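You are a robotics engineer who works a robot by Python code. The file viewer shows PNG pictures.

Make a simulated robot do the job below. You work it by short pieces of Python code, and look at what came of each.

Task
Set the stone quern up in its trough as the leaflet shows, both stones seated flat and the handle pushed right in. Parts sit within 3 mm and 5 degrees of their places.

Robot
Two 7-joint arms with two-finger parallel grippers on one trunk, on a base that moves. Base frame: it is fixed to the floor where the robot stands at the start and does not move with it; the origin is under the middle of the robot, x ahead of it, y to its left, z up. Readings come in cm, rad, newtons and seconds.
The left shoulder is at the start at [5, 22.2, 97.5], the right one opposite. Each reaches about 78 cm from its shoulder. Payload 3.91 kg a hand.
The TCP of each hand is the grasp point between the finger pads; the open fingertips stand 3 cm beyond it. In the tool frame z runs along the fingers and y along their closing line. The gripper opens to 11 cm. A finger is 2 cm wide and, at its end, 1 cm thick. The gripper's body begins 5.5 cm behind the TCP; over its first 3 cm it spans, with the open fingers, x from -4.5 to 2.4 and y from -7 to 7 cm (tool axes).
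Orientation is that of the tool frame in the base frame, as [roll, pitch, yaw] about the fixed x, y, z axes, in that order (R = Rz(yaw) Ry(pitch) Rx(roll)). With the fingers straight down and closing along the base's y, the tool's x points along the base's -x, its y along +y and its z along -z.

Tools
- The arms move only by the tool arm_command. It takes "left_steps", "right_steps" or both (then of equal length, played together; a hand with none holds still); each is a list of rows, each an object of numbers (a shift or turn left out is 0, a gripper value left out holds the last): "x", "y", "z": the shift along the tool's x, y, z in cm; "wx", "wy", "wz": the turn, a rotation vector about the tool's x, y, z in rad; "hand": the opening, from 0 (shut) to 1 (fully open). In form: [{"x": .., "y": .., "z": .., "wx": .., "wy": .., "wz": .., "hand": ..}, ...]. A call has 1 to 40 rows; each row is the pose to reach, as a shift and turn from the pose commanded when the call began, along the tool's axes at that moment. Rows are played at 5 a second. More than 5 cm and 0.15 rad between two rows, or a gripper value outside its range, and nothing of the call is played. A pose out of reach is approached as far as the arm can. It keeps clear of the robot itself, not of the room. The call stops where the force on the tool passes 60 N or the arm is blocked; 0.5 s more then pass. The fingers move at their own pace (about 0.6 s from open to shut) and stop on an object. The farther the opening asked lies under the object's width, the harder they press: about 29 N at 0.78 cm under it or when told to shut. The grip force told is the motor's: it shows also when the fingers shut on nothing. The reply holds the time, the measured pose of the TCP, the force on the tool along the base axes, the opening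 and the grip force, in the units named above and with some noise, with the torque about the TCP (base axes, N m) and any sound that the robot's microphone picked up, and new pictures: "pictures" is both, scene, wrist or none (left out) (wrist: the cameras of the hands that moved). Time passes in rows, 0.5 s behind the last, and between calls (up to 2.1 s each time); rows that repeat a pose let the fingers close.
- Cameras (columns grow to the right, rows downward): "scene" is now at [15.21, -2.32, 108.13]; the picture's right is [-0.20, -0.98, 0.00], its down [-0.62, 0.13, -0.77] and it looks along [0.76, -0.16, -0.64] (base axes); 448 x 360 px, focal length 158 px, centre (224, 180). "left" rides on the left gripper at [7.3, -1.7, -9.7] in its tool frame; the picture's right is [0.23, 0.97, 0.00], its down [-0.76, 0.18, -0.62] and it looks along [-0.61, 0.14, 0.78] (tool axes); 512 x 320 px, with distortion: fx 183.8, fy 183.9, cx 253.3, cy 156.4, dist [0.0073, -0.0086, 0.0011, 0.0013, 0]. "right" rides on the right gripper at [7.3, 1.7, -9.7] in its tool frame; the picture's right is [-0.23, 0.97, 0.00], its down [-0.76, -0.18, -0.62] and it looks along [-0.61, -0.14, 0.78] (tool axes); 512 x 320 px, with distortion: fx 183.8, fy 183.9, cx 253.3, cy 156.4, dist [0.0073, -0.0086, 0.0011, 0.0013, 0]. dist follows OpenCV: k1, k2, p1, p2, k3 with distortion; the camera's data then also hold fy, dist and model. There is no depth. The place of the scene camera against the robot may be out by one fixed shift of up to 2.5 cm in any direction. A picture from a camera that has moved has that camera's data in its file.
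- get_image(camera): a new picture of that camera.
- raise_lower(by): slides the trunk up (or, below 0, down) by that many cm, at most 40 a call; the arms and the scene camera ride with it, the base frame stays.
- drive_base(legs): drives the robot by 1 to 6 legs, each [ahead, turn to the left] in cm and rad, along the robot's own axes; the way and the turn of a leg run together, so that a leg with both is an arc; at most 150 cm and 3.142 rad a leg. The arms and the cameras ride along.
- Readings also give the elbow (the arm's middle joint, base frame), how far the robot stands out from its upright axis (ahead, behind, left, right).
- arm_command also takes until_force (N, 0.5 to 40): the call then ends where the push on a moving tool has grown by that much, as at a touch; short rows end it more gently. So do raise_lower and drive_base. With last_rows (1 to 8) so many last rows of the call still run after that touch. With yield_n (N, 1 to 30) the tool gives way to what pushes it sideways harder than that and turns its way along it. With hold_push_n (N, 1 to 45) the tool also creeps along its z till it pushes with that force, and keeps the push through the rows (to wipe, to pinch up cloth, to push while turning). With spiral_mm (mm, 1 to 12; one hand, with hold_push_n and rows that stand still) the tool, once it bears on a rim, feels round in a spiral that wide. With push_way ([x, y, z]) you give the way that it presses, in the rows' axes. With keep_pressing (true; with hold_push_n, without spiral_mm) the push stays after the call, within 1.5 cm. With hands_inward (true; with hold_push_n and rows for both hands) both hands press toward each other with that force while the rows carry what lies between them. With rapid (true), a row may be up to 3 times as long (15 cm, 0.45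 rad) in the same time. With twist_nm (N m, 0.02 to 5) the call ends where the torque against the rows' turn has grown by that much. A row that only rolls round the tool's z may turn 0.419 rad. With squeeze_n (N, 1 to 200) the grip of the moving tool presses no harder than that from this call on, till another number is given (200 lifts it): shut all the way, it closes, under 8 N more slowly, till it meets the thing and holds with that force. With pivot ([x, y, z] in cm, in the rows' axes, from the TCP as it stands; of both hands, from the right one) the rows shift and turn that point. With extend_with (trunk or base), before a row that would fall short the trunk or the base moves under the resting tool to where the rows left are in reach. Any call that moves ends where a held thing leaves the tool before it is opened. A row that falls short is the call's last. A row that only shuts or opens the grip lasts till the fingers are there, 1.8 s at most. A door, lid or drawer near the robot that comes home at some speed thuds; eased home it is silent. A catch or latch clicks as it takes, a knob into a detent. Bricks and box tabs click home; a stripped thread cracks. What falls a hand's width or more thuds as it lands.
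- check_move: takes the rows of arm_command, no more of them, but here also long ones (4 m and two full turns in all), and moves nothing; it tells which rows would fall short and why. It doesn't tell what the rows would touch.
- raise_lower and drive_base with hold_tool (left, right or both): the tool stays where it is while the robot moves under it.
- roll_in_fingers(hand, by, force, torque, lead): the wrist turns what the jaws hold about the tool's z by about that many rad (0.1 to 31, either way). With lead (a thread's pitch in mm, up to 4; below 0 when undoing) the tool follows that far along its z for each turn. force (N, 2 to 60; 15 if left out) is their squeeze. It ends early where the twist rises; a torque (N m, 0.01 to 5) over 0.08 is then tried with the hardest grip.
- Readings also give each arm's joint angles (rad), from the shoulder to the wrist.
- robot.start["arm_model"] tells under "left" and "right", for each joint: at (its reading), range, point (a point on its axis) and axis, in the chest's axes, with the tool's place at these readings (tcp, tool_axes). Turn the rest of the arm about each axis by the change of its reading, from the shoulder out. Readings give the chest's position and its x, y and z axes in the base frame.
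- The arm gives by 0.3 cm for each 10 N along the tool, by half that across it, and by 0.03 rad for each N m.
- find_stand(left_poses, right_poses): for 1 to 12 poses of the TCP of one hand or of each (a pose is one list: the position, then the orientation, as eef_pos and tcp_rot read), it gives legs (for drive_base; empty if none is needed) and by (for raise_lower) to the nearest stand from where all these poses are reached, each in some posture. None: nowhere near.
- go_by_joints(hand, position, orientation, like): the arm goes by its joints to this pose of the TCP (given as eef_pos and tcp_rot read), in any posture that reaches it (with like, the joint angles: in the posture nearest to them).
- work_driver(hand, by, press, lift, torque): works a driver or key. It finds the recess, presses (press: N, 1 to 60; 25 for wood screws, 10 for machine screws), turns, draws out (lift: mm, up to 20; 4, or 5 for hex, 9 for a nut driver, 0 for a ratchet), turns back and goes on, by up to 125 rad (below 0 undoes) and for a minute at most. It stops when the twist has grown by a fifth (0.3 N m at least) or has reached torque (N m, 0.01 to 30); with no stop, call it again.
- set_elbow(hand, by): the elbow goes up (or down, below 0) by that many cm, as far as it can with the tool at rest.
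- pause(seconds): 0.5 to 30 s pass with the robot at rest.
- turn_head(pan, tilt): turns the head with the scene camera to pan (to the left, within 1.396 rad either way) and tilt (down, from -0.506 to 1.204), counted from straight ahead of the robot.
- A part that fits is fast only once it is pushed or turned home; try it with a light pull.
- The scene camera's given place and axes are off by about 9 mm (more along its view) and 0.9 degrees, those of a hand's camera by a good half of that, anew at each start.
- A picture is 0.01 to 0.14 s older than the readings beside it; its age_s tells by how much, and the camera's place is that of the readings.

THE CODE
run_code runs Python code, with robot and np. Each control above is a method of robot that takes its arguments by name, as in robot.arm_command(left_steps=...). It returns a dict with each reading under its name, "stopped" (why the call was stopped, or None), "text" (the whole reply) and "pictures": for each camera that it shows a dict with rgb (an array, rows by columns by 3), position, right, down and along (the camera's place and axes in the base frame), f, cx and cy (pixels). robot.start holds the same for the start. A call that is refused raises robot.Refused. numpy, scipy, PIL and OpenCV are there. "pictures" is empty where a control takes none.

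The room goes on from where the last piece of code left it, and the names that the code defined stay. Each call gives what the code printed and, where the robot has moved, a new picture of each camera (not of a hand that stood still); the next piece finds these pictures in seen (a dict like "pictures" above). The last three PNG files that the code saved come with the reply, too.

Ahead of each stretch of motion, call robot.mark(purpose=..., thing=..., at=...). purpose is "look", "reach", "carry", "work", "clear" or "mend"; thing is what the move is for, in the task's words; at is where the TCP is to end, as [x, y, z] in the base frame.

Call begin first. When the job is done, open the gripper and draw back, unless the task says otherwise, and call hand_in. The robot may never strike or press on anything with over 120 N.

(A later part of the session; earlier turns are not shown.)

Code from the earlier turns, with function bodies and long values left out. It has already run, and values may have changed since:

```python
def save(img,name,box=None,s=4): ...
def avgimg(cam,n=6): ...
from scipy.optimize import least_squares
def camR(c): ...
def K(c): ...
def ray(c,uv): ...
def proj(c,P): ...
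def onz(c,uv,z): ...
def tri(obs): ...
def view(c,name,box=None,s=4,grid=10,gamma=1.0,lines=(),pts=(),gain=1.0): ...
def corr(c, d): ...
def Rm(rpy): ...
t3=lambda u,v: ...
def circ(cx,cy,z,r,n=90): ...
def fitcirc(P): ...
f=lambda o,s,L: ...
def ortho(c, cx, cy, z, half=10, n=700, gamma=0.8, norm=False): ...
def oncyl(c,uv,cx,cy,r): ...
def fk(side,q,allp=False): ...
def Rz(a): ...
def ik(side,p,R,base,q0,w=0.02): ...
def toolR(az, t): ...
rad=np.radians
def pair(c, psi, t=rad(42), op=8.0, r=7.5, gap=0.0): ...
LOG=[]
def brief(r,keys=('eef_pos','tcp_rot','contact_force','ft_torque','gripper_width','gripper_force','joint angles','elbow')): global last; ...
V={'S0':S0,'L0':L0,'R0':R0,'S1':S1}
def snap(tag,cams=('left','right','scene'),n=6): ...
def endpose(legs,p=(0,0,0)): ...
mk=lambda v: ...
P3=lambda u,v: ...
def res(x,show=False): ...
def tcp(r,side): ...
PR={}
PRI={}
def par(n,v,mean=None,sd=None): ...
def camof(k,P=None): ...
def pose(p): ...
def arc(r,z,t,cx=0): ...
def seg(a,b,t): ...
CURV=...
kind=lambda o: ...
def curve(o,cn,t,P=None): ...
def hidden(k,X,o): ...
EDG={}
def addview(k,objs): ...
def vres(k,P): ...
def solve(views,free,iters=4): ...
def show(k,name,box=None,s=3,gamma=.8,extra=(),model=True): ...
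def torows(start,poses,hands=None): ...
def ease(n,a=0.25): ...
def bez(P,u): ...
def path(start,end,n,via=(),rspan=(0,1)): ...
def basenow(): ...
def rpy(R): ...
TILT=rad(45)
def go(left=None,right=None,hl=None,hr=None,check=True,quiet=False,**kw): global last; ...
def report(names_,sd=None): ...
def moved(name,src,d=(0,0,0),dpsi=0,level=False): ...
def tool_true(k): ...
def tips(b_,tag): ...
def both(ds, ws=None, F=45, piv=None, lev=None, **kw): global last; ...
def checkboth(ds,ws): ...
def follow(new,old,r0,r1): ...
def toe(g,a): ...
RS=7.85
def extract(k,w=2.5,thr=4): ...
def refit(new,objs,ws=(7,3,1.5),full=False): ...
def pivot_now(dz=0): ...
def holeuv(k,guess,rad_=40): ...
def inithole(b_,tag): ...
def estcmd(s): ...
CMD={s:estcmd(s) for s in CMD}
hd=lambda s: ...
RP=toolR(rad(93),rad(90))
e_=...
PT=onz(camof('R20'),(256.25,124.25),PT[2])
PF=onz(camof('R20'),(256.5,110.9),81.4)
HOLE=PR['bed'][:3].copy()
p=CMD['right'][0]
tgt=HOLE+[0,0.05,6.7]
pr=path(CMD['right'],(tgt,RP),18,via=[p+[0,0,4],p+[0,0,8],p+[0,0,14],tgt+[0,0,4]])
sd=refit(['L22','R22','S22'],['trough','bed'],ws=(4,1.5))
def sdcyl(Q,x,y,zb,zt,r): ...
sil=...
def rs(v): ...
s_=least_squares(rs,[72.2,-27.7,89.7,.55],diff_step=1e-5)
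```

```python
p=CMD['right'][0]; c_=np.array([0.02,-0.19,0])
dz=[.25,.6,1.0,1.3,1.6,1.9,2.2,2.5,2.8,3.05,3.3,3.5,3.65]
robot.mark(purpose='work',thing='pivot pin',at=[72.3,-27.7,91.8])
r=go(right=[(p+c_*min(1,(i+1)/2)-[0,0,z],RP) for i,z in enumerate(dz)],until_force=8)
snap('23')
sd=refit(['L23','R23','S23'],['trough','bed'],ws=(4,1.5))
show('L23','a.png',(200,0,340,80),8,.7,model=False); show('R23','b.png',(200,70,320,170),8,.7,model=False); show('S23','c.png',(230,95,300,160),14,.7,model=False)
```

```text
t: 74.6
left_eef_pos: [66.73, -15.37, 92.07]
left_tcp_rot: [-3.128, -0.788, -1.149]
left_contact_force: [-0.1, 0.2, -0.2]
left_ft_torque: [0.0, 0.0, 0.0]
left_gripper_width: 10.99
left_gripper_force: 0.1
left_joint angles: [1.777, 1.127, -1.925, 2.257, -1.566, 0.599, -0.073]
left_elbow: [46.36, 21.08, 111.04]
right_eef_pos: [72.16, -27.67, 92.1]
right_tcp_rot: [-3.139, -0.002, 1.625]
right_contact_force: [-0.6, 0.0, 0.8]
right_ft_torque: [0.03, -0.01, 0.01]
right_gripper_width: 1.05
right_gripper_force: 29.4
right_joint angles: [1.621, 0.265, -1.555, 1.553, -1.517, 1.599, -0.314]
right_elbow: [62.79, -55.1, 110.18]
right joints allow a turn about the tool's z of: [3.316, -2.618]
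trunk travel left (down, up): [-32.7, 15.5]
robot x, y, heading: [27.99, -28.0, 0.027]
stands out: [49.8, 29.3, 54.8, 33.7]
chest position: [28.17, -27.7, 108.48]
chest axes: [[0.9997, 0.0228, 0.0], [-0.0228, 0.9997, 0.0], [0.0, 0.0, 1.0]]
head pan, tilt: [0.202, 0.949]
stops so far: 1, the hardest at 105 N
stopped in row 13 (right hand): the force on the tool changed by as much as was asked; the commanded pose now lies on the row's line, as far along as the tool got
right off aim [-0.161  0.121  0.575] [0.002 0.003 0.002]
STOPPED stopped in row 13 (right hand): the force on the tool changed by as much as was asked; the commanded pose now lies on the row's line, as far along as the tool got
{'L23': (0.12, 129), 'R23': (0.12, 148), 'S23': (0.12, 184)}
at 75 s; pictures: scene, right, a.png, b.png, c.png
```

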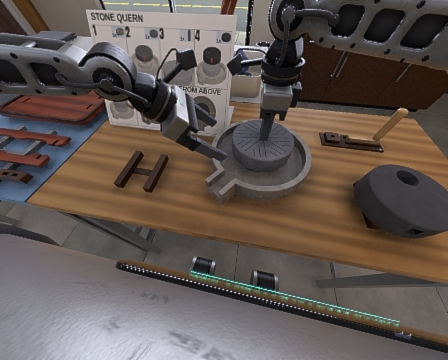

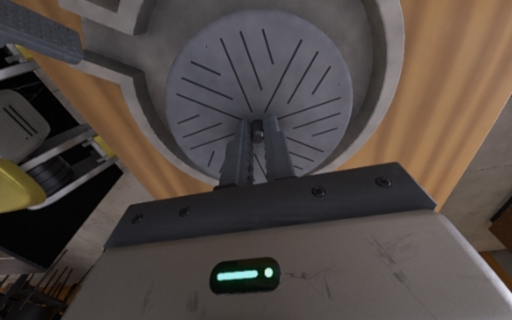

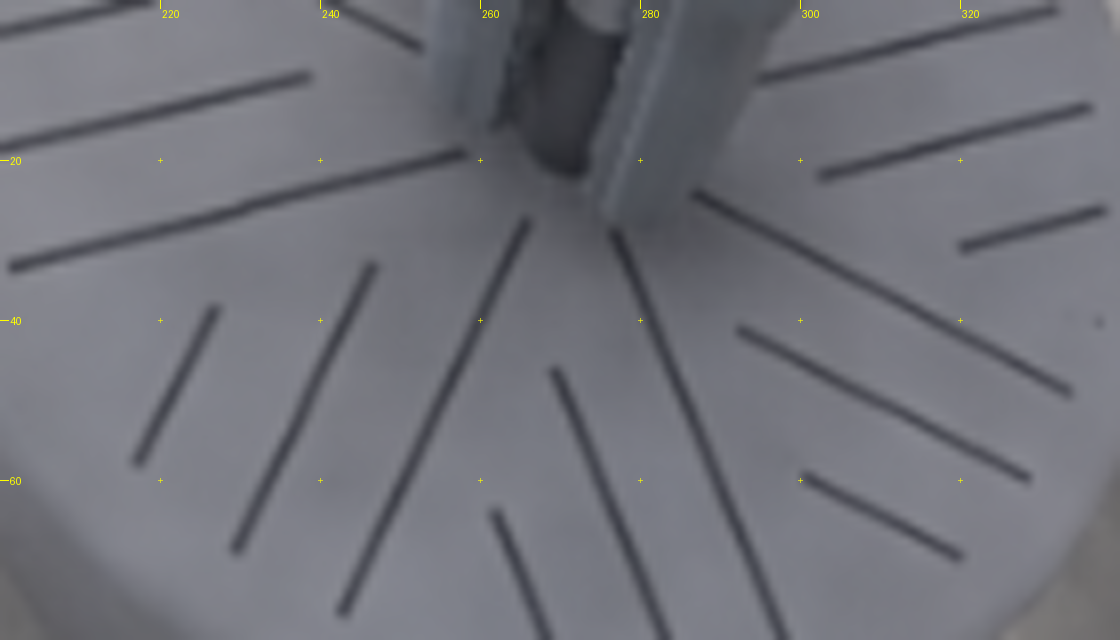

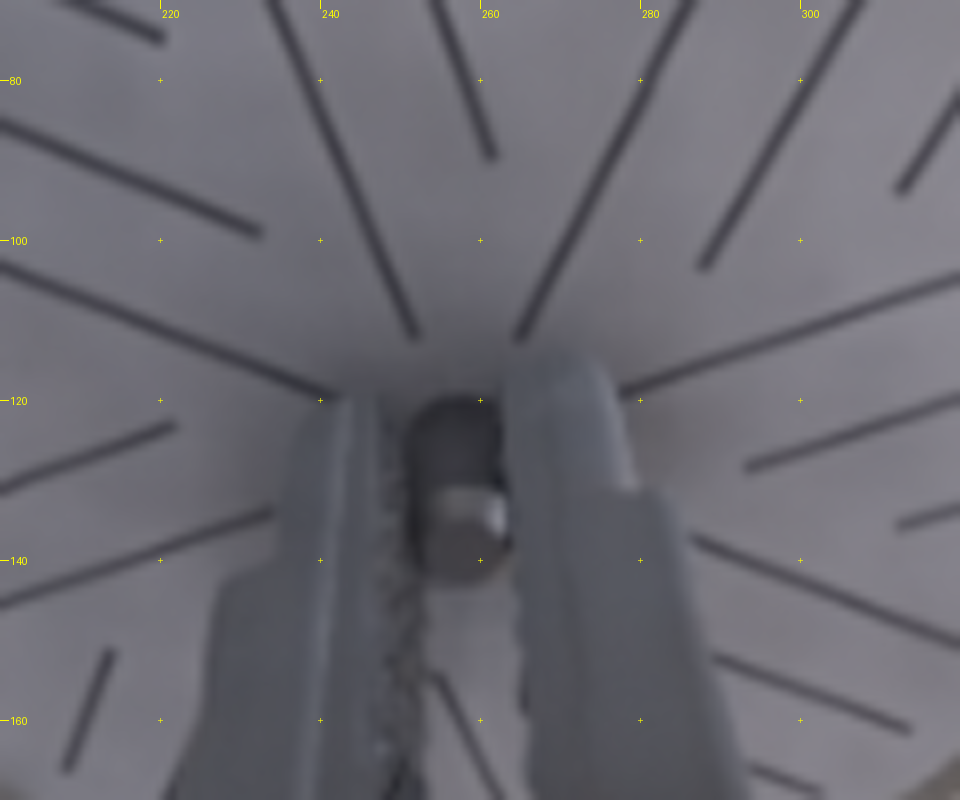

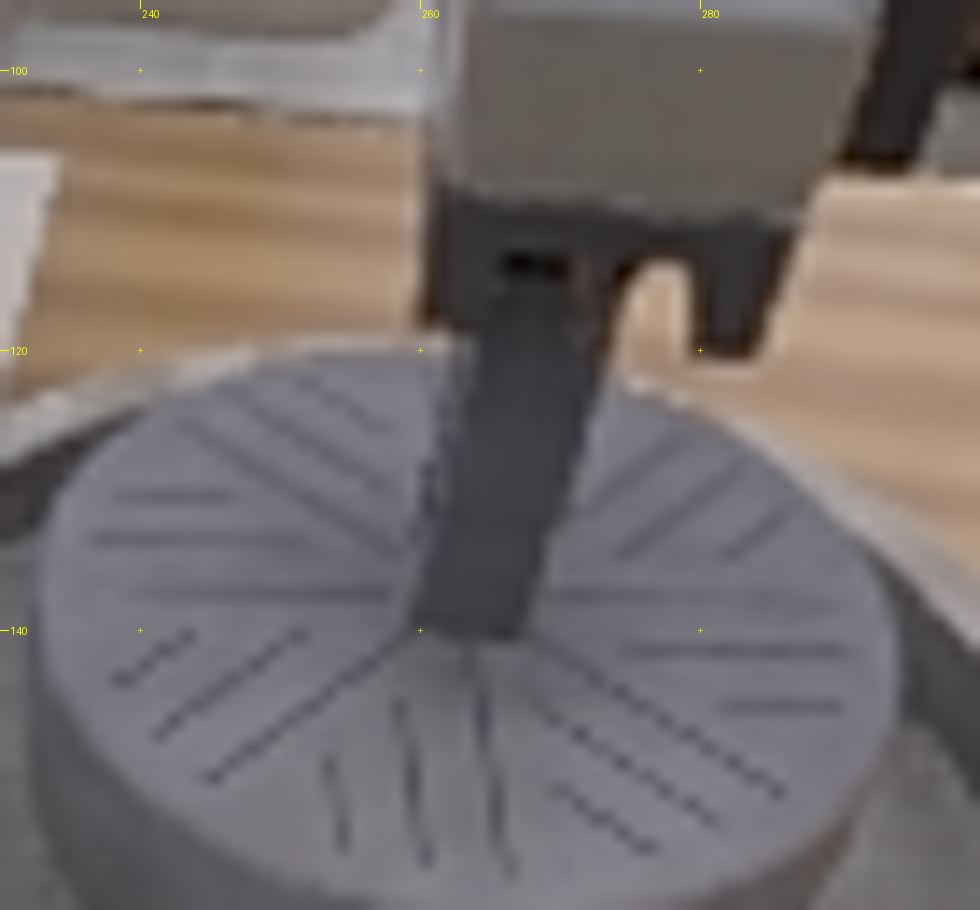

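```python
sd=solve([k for k in V if 'objs' in V[k] and V[k]['objs']],list(PR),2)
report(['cam_left','cam_right','trough','bed','run0','run_s'],sd)
AX=np.array([28.05,-27.9]); vr=PR['run0'][:2]-AX; vt=PR['bed'][:2]-AX
TURN=np.arctan2(vr[1],vr[0])-np.arctan2(vt[1],vt[0]); print(np.linalg.norm(vr),np.linalg.norm(vt),TURN)
PSI1=rad(-39.5)
cpre=np.r_[AX+Rz(-TURN)[:2,:2]@vr,93.6]
pre=toe(pair(cpre,PSI1-TURN,TILT,11,RS,gap=1.5),.008)
CMD['right']=(CMD['right'][0],RP); p=CMD['right'][0]; n=12
pr=[CMD['right']]+path(CMD['right'],pre['right'],n-1,via=[p+[0,0,3],p+[0,0,5]],rspan=(.15,1))
pl=path(CMD['left'],pre['left'],n,via=[CMD['left'][0]+[1,1,3]])
robot.mark(purpose='clear',thing='pivot pin',at=[float(v) for v in pre['right'][0]])
r=go(left=pl,right=pr,hr=list(np.interp(np.arange(n),[0,3,10],[.25,.35,1])))
snap('24'); sd=refit(['L24','R24','S24'],['trough','bed'],ws=(4,1.5))
show('L24','a.png',(140,0,420,160),4,.7,model=False); show('R24','b.png',(100,0,380,160),4,.7,model=False); show('S24','c.png',(220,95,310,170),12,.7,model=False)
```

```text
cam_left [ 0.112  0.144  0.148 -0.002 -0.001  0.002] [0.045 0.043 0.055 0.001 0.001 0.001]
cam_right [-0.302  0.344 -0.895  0.001 -0.007  0.003] [0.042 0.039 0.052 0.001 0.001 0.001]
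trough [ 72.223 -27.624  84.524   2.576   0.     -0.   ] [0.032 0.027 0.048 0.001 0.    0.   ]
bed [ 72.215 -27.622  88.546   0.191   0.001   0.001] [0.034 0.032 0.052 0.002 0.003 0.003]
run0 [ 63.595 -59.047  87.067   2.976  -0.      0.   ] [0.049 0.052 0.066 0.007 0.    0.   ]
run_s [7.726 4.142 2.016] [0.017 0.031 0.015]
47.2613801712332 44.16621120159522 -0.7258469373485394
t: 78.0
left_eef_pos: [75.09, -17.65, 94.94]
left_tcp_rot: [3.141, -0.786, -1.538]
left_contact_force: [-1.0, -0.7, 0.7]
left_ft_torque: [-0.01, 0.01, 0.01]
left_gripper_width: 10.99
left_gripper_force: 0.1
left_joint angles: [1.648, 0.827, -1.677, 1.684, -0.925, 0.956, -0.918]
left_elbow: [53.45, 15.82, 110.08]
right_eef_pos: [75.79, -37.57, 94.71]
right_tcp_rot: [-3.137, -0.781, 1.617]
right_contact_force: [-0.7, -0.2, -0.4]
right_ft_torque: [0.02, -0.01, 0.03]
right_gripper_width: 10.95
right_gripper_force: 0.0
right_joint angles: [1.283, 0.813, -1.173, 1.644, -1.176, 1.236, -0.866]
right_elbow: [55.55, -69.69, 103.18]
left joints allow a turn about the tool's z of: [2.094, -4.538]
right joints allow a turn about the tool's z of: [4.538, -2.094]
trunk travel left (down, up): [-32.7, 15.5]
robot x, y, heading: [27.99, -28.0, 0.027]
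stands out: [54.5, 29.3, 49.3, 49.7]
chest position: [28.17, -27.7, 108.49]
chest axes: [[0.9997, 0.0228, 0.0], [-0.0228, 0.9997, 0.0], [0.0, 0.0, 1.0]]
head pan, tilt: [0.202, 0.949]
stops so far: 1, the hardest at 105 N
left off aim [ 0.141  0.029 -0.074] [-0.001  0.     0.004]
right off aim [ 0.118 -0.045 -0.304] [-0.005  0.003  0.005]
{'L24': (0.12, 215), 'R24': (0.12, 230), 'S24': (0.11, 220)}
at 78 s; pictures: scene, right, left, a.png, b.png, c.png
```

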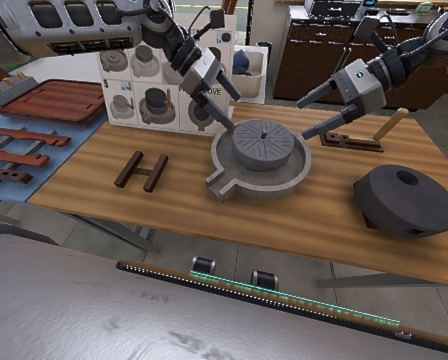

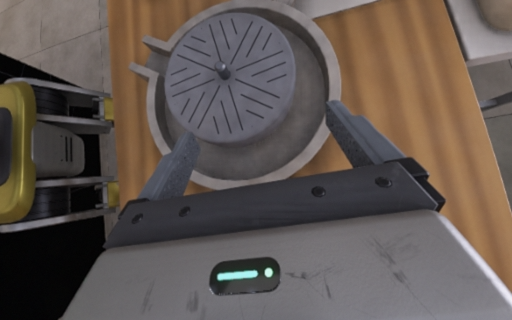

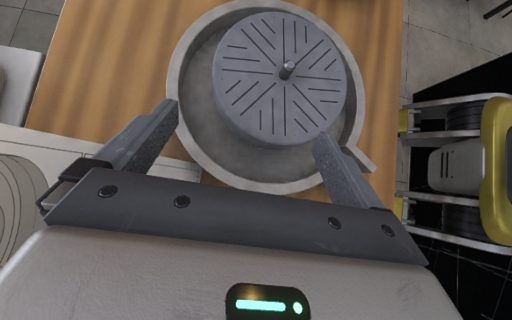

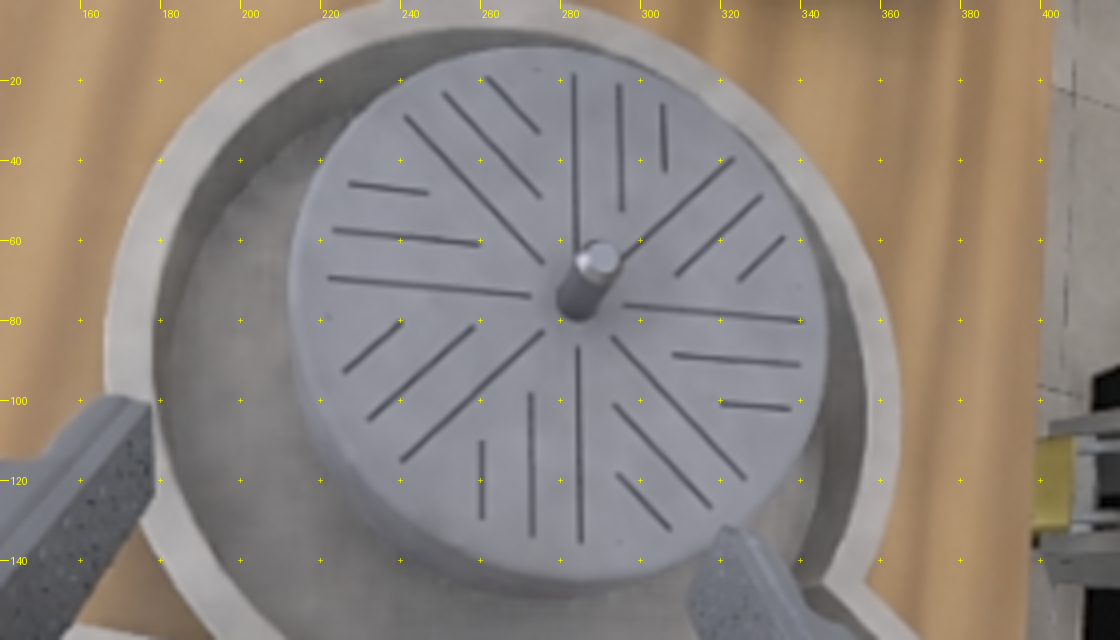

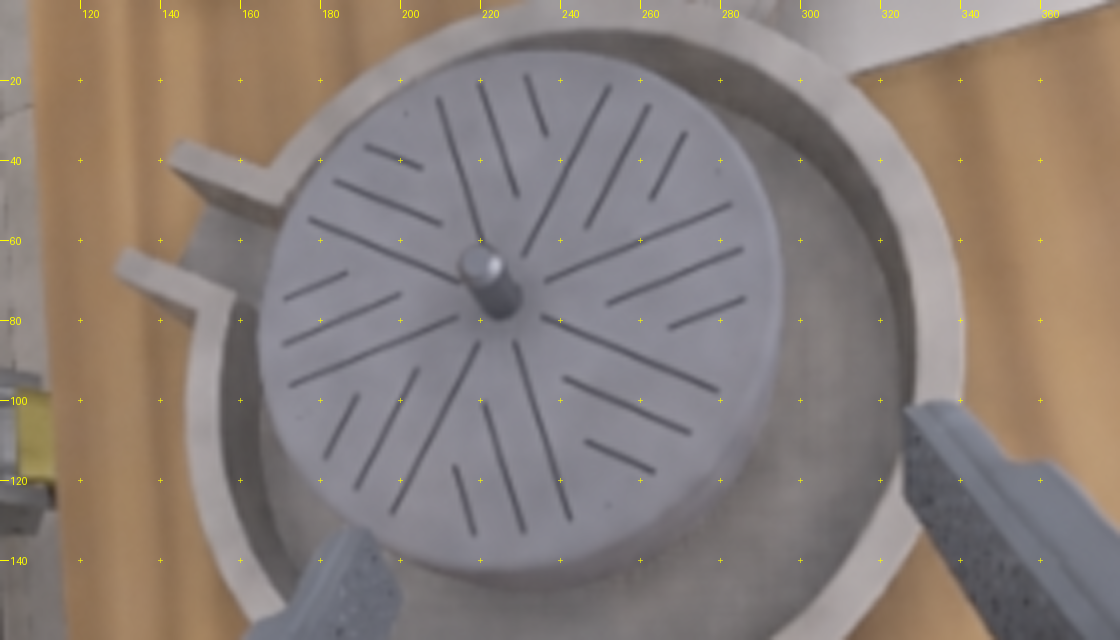

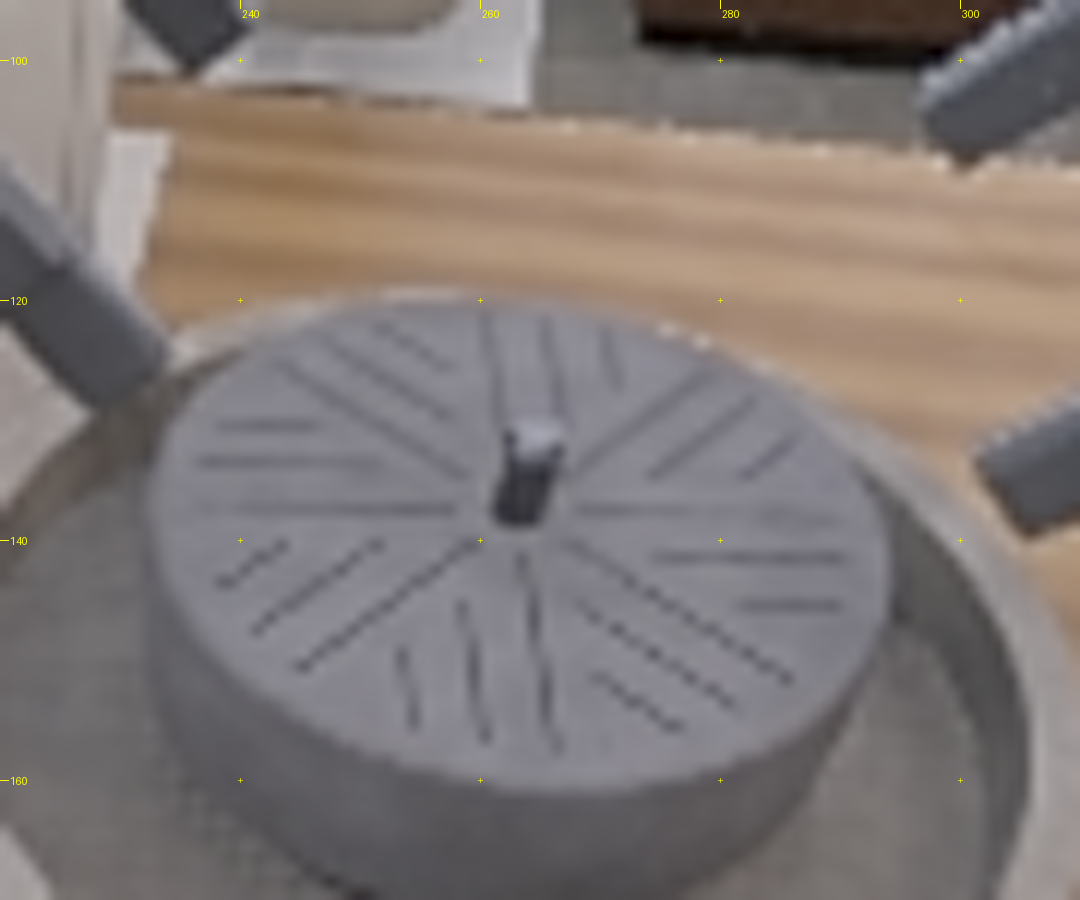

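```python
PINTOP,e_=tri([(camof('L24'),(140+601/4,258/4)),(camof('R24'),(100+479/4,262/4)),(camof('S24'),(220+535/12,95+432/12))]); print('pin top',PINTOP,e_)
def frame(r):
    a=np.array(r['chest axes'])[0]; return np.array(r['chest position']),np.arctan2(a[1],a[0])
def ride(fn,**kw):
    global last
    r0=last; r=fn(**kw); last=r; LOG.append(r); print(r['text'])
    (p0,a0),(p1,a1)=frame(r0),frame(r); R=Rz(a1-a0)
    for s in CMD: CMD[s]=(tcp(r,s)[0]+R@(CMD[s][0]-tcp(r0,s)[0]),R@CMD[s][1])
    print('mid',(tcp(r,'left')[0]+tcp(r,'right')[0])/2,'turned',a1-a0,'F',np.add(r['left_contact_force'],r['right_contact_force']),r['stopped'])
    return r
robot.mark(purpose='reach',thing='runner stone',at=[58.3,-65.5,84.2])
r=ride(robot.drive_base,legs=[[0,float(TURN)]])
snap('25'); moved('run25','run0',level=True)
sd=refit(['L25','R25','S25'],['trough','bed','run25'],ws=(6,3,1.5)); report(['run0','run25','v_L25','v_R25','v_S25'],sd)
show('L25','a.png',(40,0,480,220),3); show('R25','b.png',(40,0,480,220),3); show('S25','c.png',(0,60,400,240),4)
```

```text
pin top [ 72.27 -27.64  90.48] [array([-0.1, -0. ]), array([-0. , -0.5]), array([0.1, 0.2])]
t: 80.5
left_eef_pos: [70.21, -50.65, 95.06]
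left_tcp_rot: [-3.14, -0.788, -2.247]
left_contact_force: [0.1, 0.3, 0.3]
left_ft_torque: [0.0, 0.04, -0.02]
left_gripper_width: 10.99
left_gripper_force: 0.0
left_joint angles: [1.677, 0.824, -1.716, 1.684, -0.899, 0.942, -0.932]
left_elbow: [75.86, -11.7, 110.19]
right_eef_pos: [57.83, -66.1, 94.75]
right_tcp_rot: [-3.137, -0.78, 0.907]
right_contact_force: [0.9, -0.3, 0.2]
right_ft_torque: [0.01, 0.0, 0.02]
right_gripper_width: 10.95
right_gripper_force: 0.0
right_joint angles: [1.281, 0.815, -1.173, 1.644, -1.175, 1.237, -0.867]
right_elbow: [21.36, -77.22, 102.9]
trunk travel left (down, up): [-32.7, 15.6]
robot x, y, heading: [28.24, -28.02, -0.687]
stands out: [54.5, 29.3, 49.3, 49.8]
chest position: [28.17, -27.71, 108.46]
chest axes: [[0.7736, -0.6337, 0.0], [0.6337, 0.7736, 0.0001], [-0.0001, -0.0001, 1.0]]
head pan, tilt: [0.202, 0.949]
stops so far: 1, the hardest at 105 N
mid [ 64.02  -58.375  94.905] turned -0.7091163763127 F [1.  0.  0.5] None
{'L25': (0.13, 70), 'R25': (0.15, 94), 'S25': (0.72, 163)}
run0 [ 63.595 -59.047  87.067   2.976  -0.      0.   ] 
run25 [ 63.636 -59.103  87.082   3.034  -0.     -0.   ] [0.041 0.041 0.039 0.007 0.    0.   ]
v_L25 [-0.046  0.034  0.015 -0.    -0.    -0.   ] [0.045 0.043 0.041 0.001 0.001 0.001]
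v_R25 [-0.042  0.043 -0.025 -0.    -0.    -0.   ] [0.045 0.042 0.042 0.001 0.001 0.001]
v_S25 [-0.088 -0.067 -0.042  0.001 -0.002  0.001] [0.045 0.043 0.051 0.001 0.001 0.001]
at 81 s; pictures: scene, right, left, a.png, b.png, c.png
```

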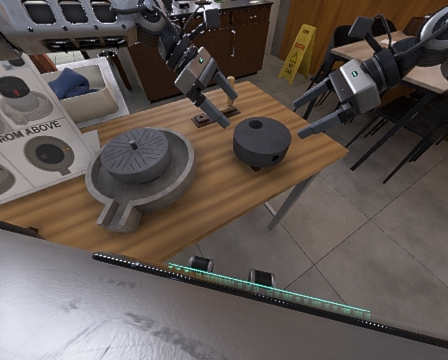

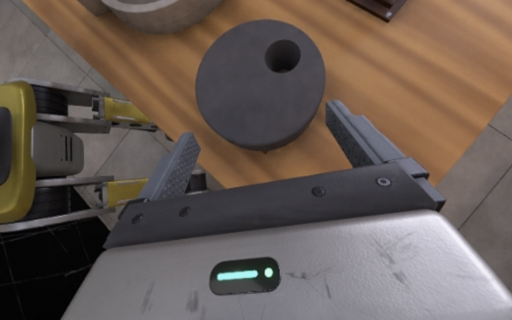

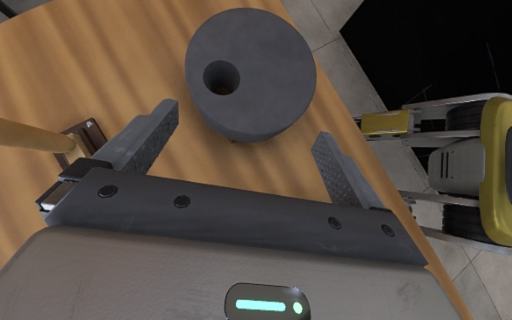

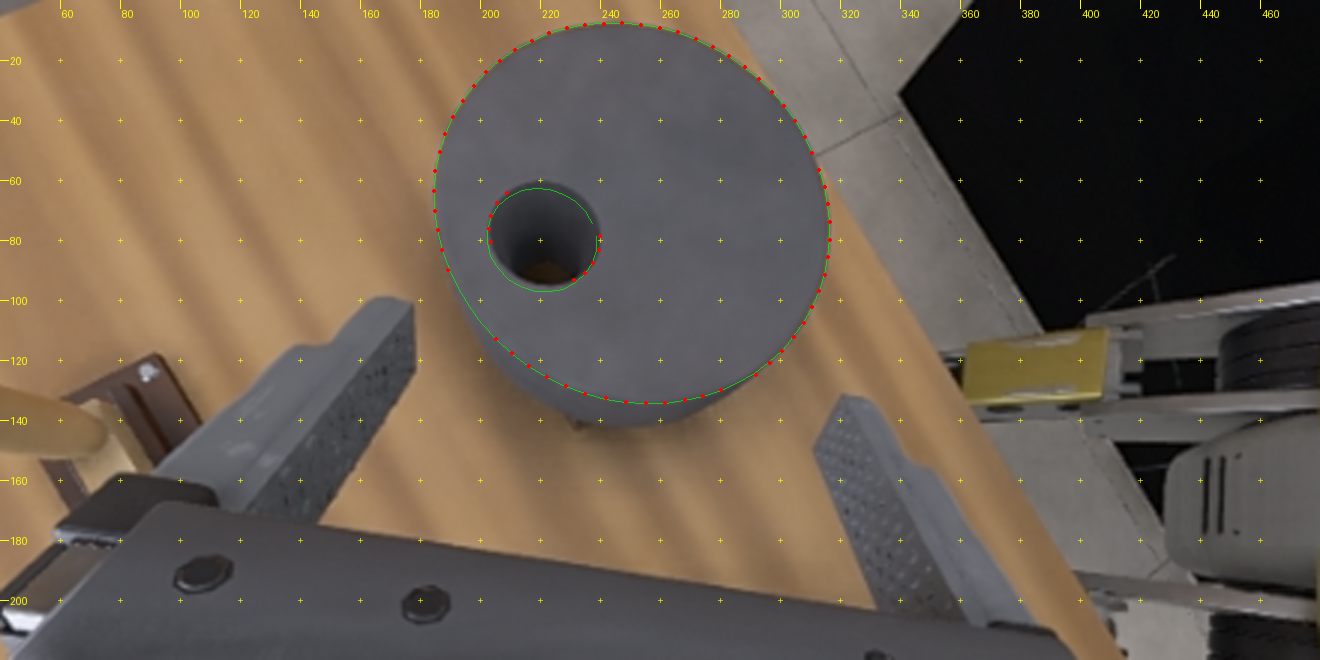

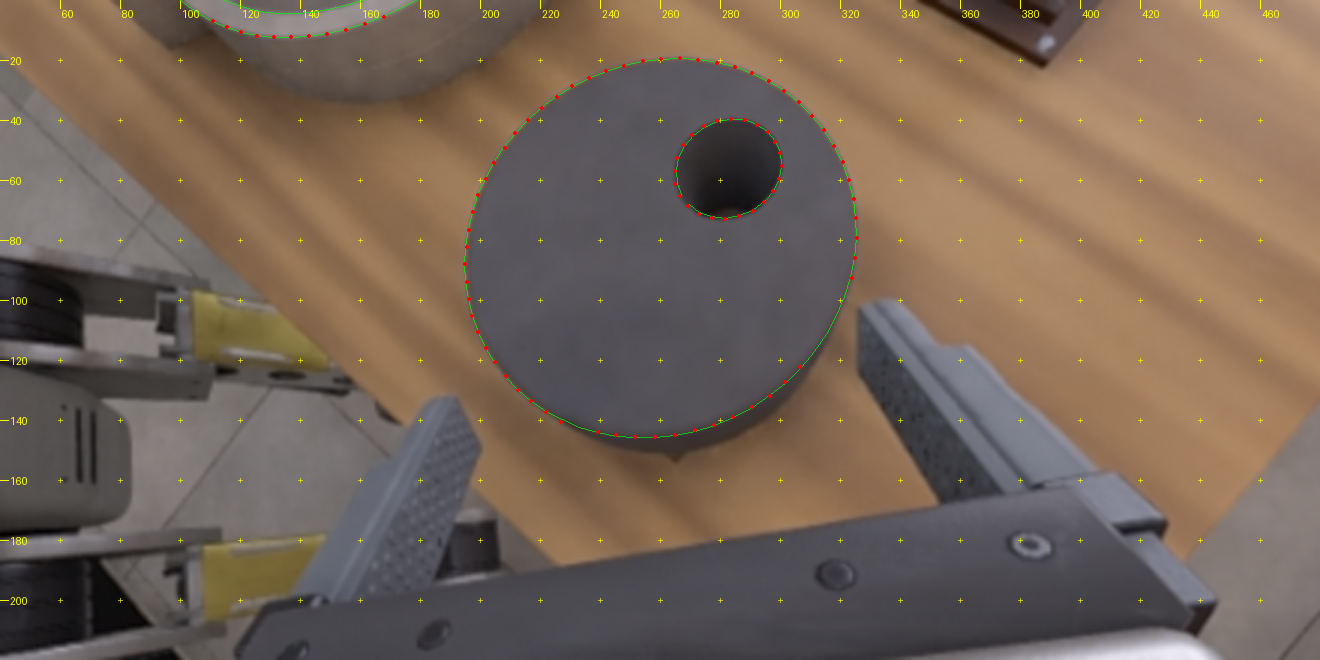

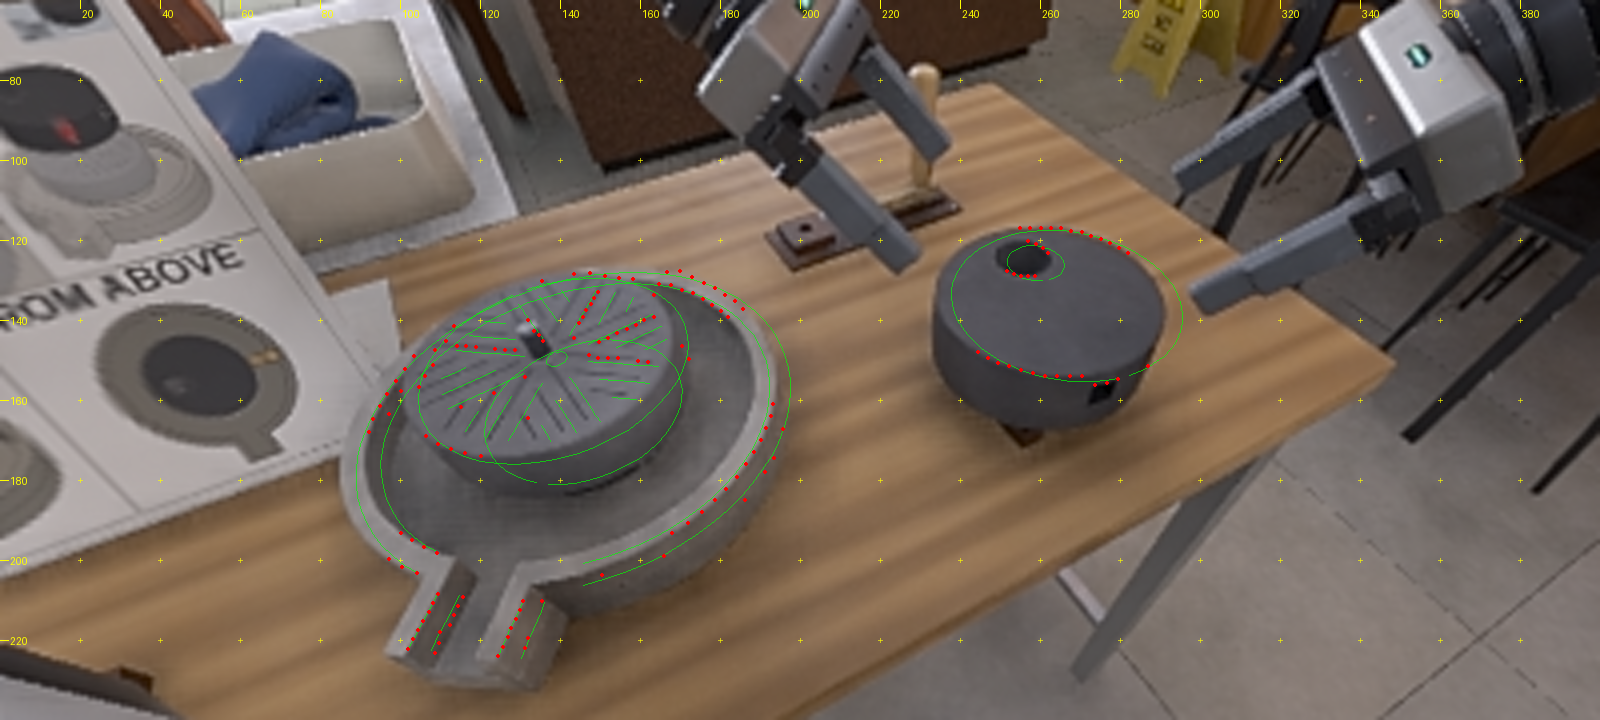

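```python
par('run_s',[7.726,4.142,2.016,0.25],sd=1)
CURV['run']['eye']=(lambda s,t:arc(s[2],s[3],t,-s[1]),np.linspace(0,2*np.pi,32,endpoint=False),'e')
def freeS(k):
    PRI['v_'+k][1][:3]=2.0
    c0=V['S24']; w0=camR(c0)@PR['cam_scene'][:3]; c1=V[k]; PR['v_'+k][:3]=camR(c1).T@w0-PR['cam_scene'][:3]
freeS('S25'); print(PR['v_S25'])
for k in ('L25','R25','S25'): V[k]['objs']=['trough','bed','run0']
del PR['run25']
for w in (5,3,1.5):
    for k in ('L25','R25','S25'): extract(k,w)
    solve(['S25'],['v_S25'],4)
    sd=solve([k for k in V if 'run0' in V[k].get('objs',[])],['run0','run_s','v_L25','v_R25','v_S25'],4)
report(['run0','run_s','v_L25','v_R25','v_S25'],sd)
c=camof('S25')
print('socket',[np.round(oncyl(c,uv,*PR['run0'][:2],7.8),2) for uv in f((0,60),4,[(1091,385),(1115,381),(1111,401),(1087,405)])])
print('bottom',[np.round(oncyl(c,uv,*PR['run0'][:2],7.8),2) for uv in f((0,60),4,[(980,411),(1050,429),(1110,417)])])
show('L25','a.png',(160,0,340,160),6); show('R25','b.png',(170,0,350,160),6); show('S25','c.png',(80,90,320,240),6)
```

```text
[ 1.536  0.084 -0.06   0.001 -0.002  0.001]
run0 [ 63.631 -59.082  87.019   3.011   0.      0.   ] [0.018 0.02  0.02  0.004 0.    0.   ]
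run_s [7.73  3.996 2.02  0.186] [0.01  0.018 0.009 0.021]
v_L25 [-0.05   0.064  0.054 -0.001 -0.    -0.   ] [0.034 0.03  0.037 0.001 0.001 0.001]
v_R25 [-0.057  0.058  0.024 -0.    -0.001  0.   ] [0.035 0.033 0.037 0.001 0.001 0.001]
v_S25 [ 0.87   0.295 -0.179  0.     0.    -0.   ] [0.051 0.05  0.042 0.001 0.001 0.001]
socket [array([164.96,  86.18]), array([178.19,  85.9 ]), array([181.24,  83.79]), array([166.77,  84.23])]
bottom [array([115.28,  82.13]), array([151.78,  82.07]), array([186.09,  81.75])]
at 81 s; pictures: a.png, b.png, c.png
```

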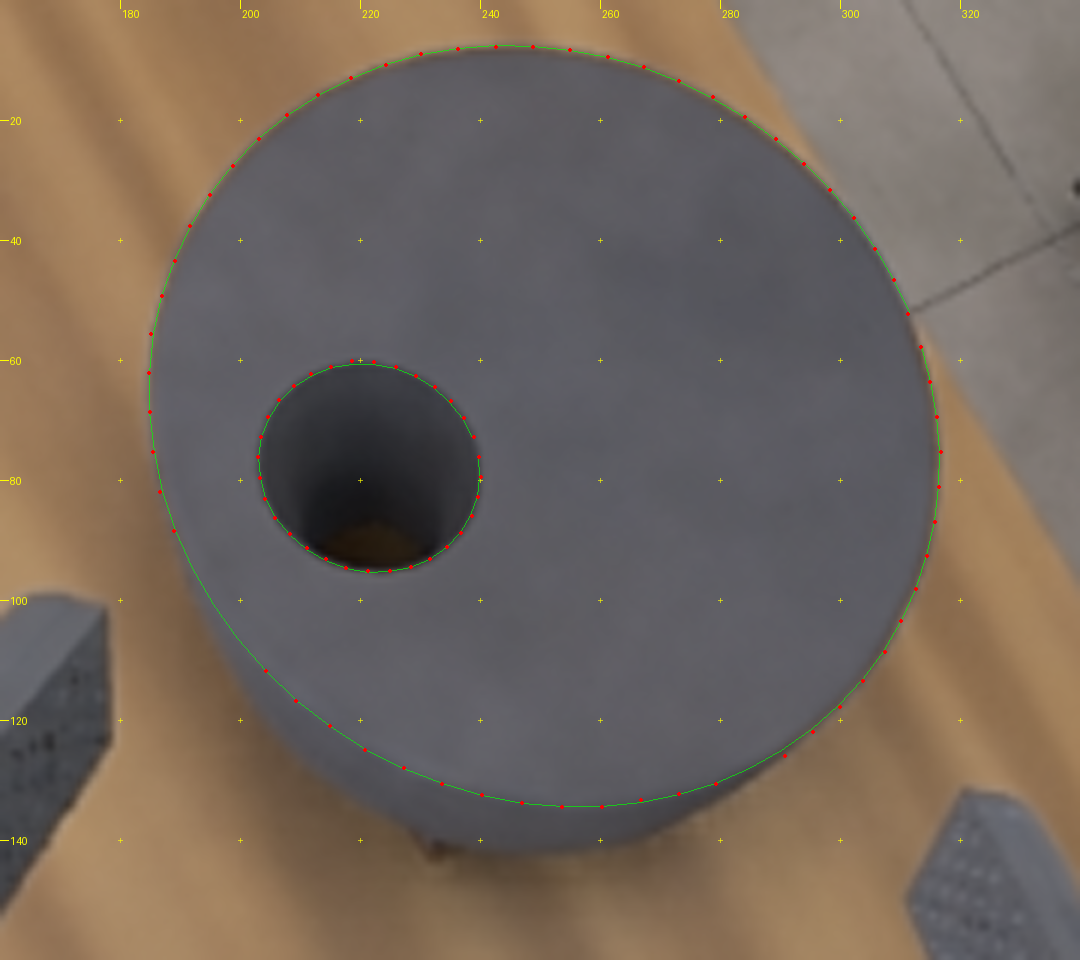

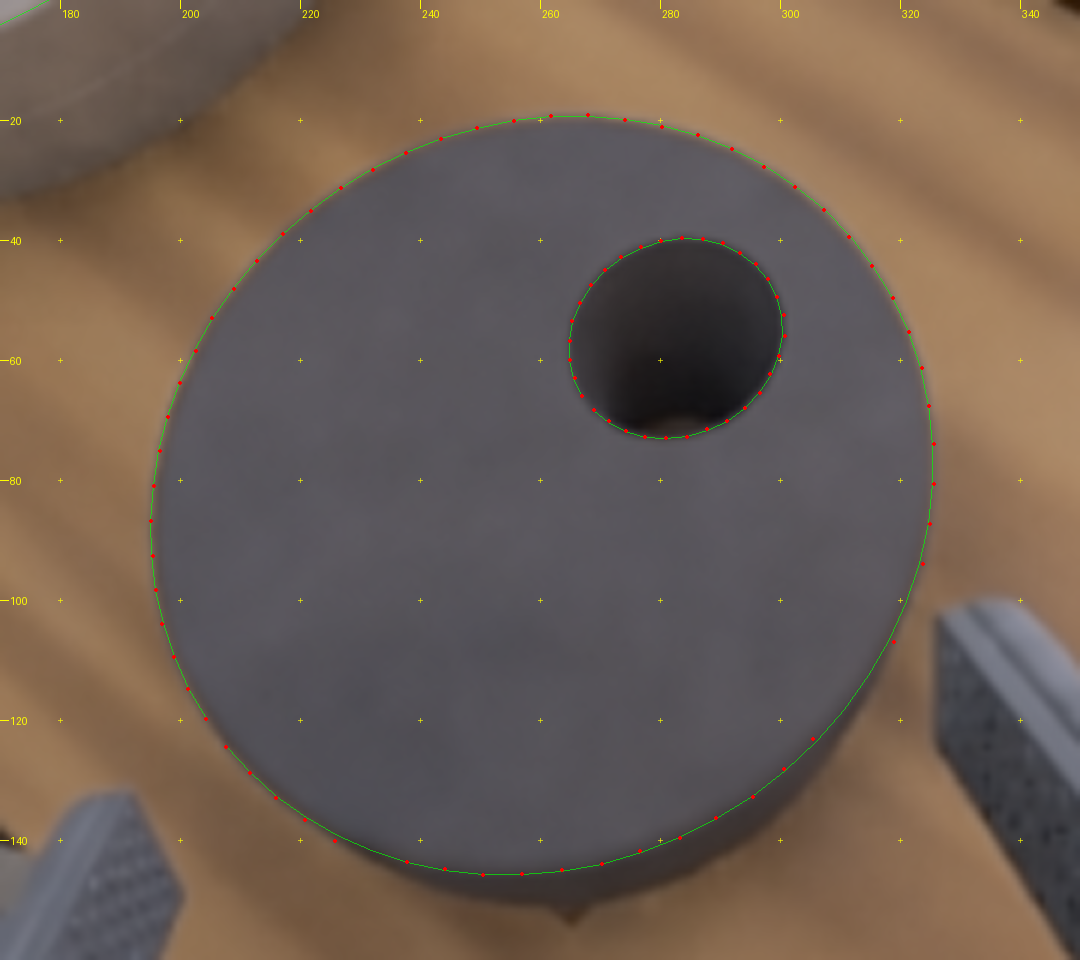

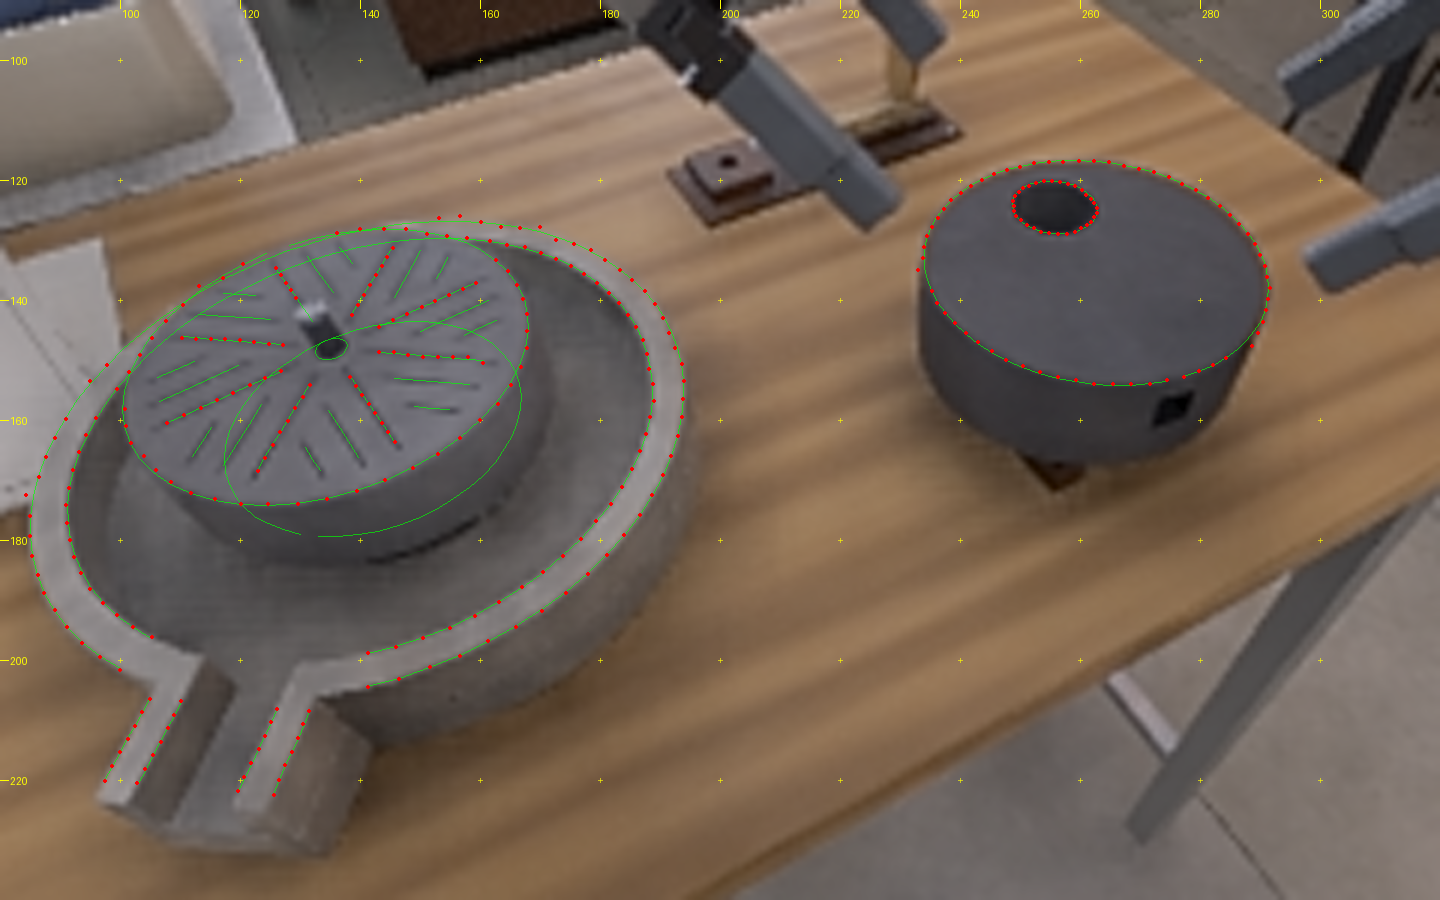

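```python
PSI1=rad(-37.5)
g=toe(pair(np.r_[PR['run0'][:2]-[.04,0],83.15],PSI1,TILT,11,RS,gap=.35),.008)
up=toe(pair(np.r_[PR['run0'][:2],87],PSI1,TILT,11,RS,gap=1.3),.008)
for s in CMD: CMD[s]=(tcp(last,s)[0]*.8+CMD[s][0]*.2,CMD[s][1])
pp={s:path(CMD[s],g[s],10,via=[up[s][0]]) for s in g}
r=go(left=pp['left'],right=pp['right'])
snap('26')
def refitR(tag,objs,ws=(6,3,1.5),cams='LRS'):
    new=[c+tag for c in cams]
    for k in new:
        addview(k,objs)
        if k[0]=='S':
            PRI['v_'+k][1][:3]=2.0; PR['v_'+k][:3]=PR['v_S25'][:3]*(frame(V[k]['reading'])[1]-.0228)/(-.709)
    return refit(new,None,ws)
sd=refitR('26',['trough','bed','run0'],ws=(3,1.5)); tips('run0','26'); report(['v_L26','v_R26','v_S26'])
show('L26','a.png',(100,0,420,200),3); show('R26','b.png',(100,0,420,200),3); show('S26','c.png',(80,40,400,240),4)
```

```text
t: 82.9
left_eef_pos: [69.02, -52.26, 84.46]
left_tcp_rot: [-3.141, -0.786, -2.232]
left_contact_force: [-0.5, 0.1, 0.1]
left_ft_torque: [0.01, 0.0, -0.03]
left_gripper_width: 10.99
left_gripper_force: 0.1
left_joint angles: [1.459, 0.744, -1.761, 1.623, -0.998, 0.754, -1.014]
left_elbow: [75.86, -13.86, 105.41]
right_eef_pos: [58.11, -66.11, 84.6]
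right_tcp_rot: [-3.136, -0.778, 0.927]
right_contact_force: [-0.8, 0.2, -0.2]
right_ft_torque: [0.0, -0.03, 0.03]
right_gripper_width: 10.95
right_gripper_force: 0.0
right_joint angles: [1.096, 0.778, -1.223, 1.562, -1.244, 1.114, -1.049]
right_elbow: [21.31, -76.28, 98.92]
left joints allow a turn about the tool's z of: [2.094, -4.712]
right joints allow a turn about the tool's z of: [4.712, -1.92]
trunk travel left (down, up): [-32.7, 15.6]
robot x, y, heading: [28.24, -28.02, -0.687]
stands out: [54.7, 29.3, 47.7, 48.8]
chest position: [28.17, -27.71, 108.46]
chest axes: [[0.7734, -0.6339, 0.0], [0.6339, 0.7734, 0.0], [0.0, 0.0, 1.0]]
head pan, tilt: [0.202, 0.949]
stops so far: 1, the hardest at 105 N
left off aim [ 0.084 -0.143 -0.104] [-0.001  0.     0.002]
right off aim [-0.137 -0.063  0.036] [-0.004  0.008  0.007]
{'L26': (0.23, 44), 'R26': (0.24, 30), 'S26': (0.12, 312)}
26 tips [(7.95, -4.0), (8.07, -3.99), (8.07, -3.85), (8.44, -3.81)]
v_L26 [-0.015 -0.037  0.027 -0.    -0.    -0.   ] 
v_R26 [-0.033  0.062 -0.024 -0.    -0.    -0.   ] 
v_S26 [ 0.87   0.297 -0.177  0.     0.    -0.   ]
at 83 s; pictures: scene, right, left, a.png, b.png, c.png
```

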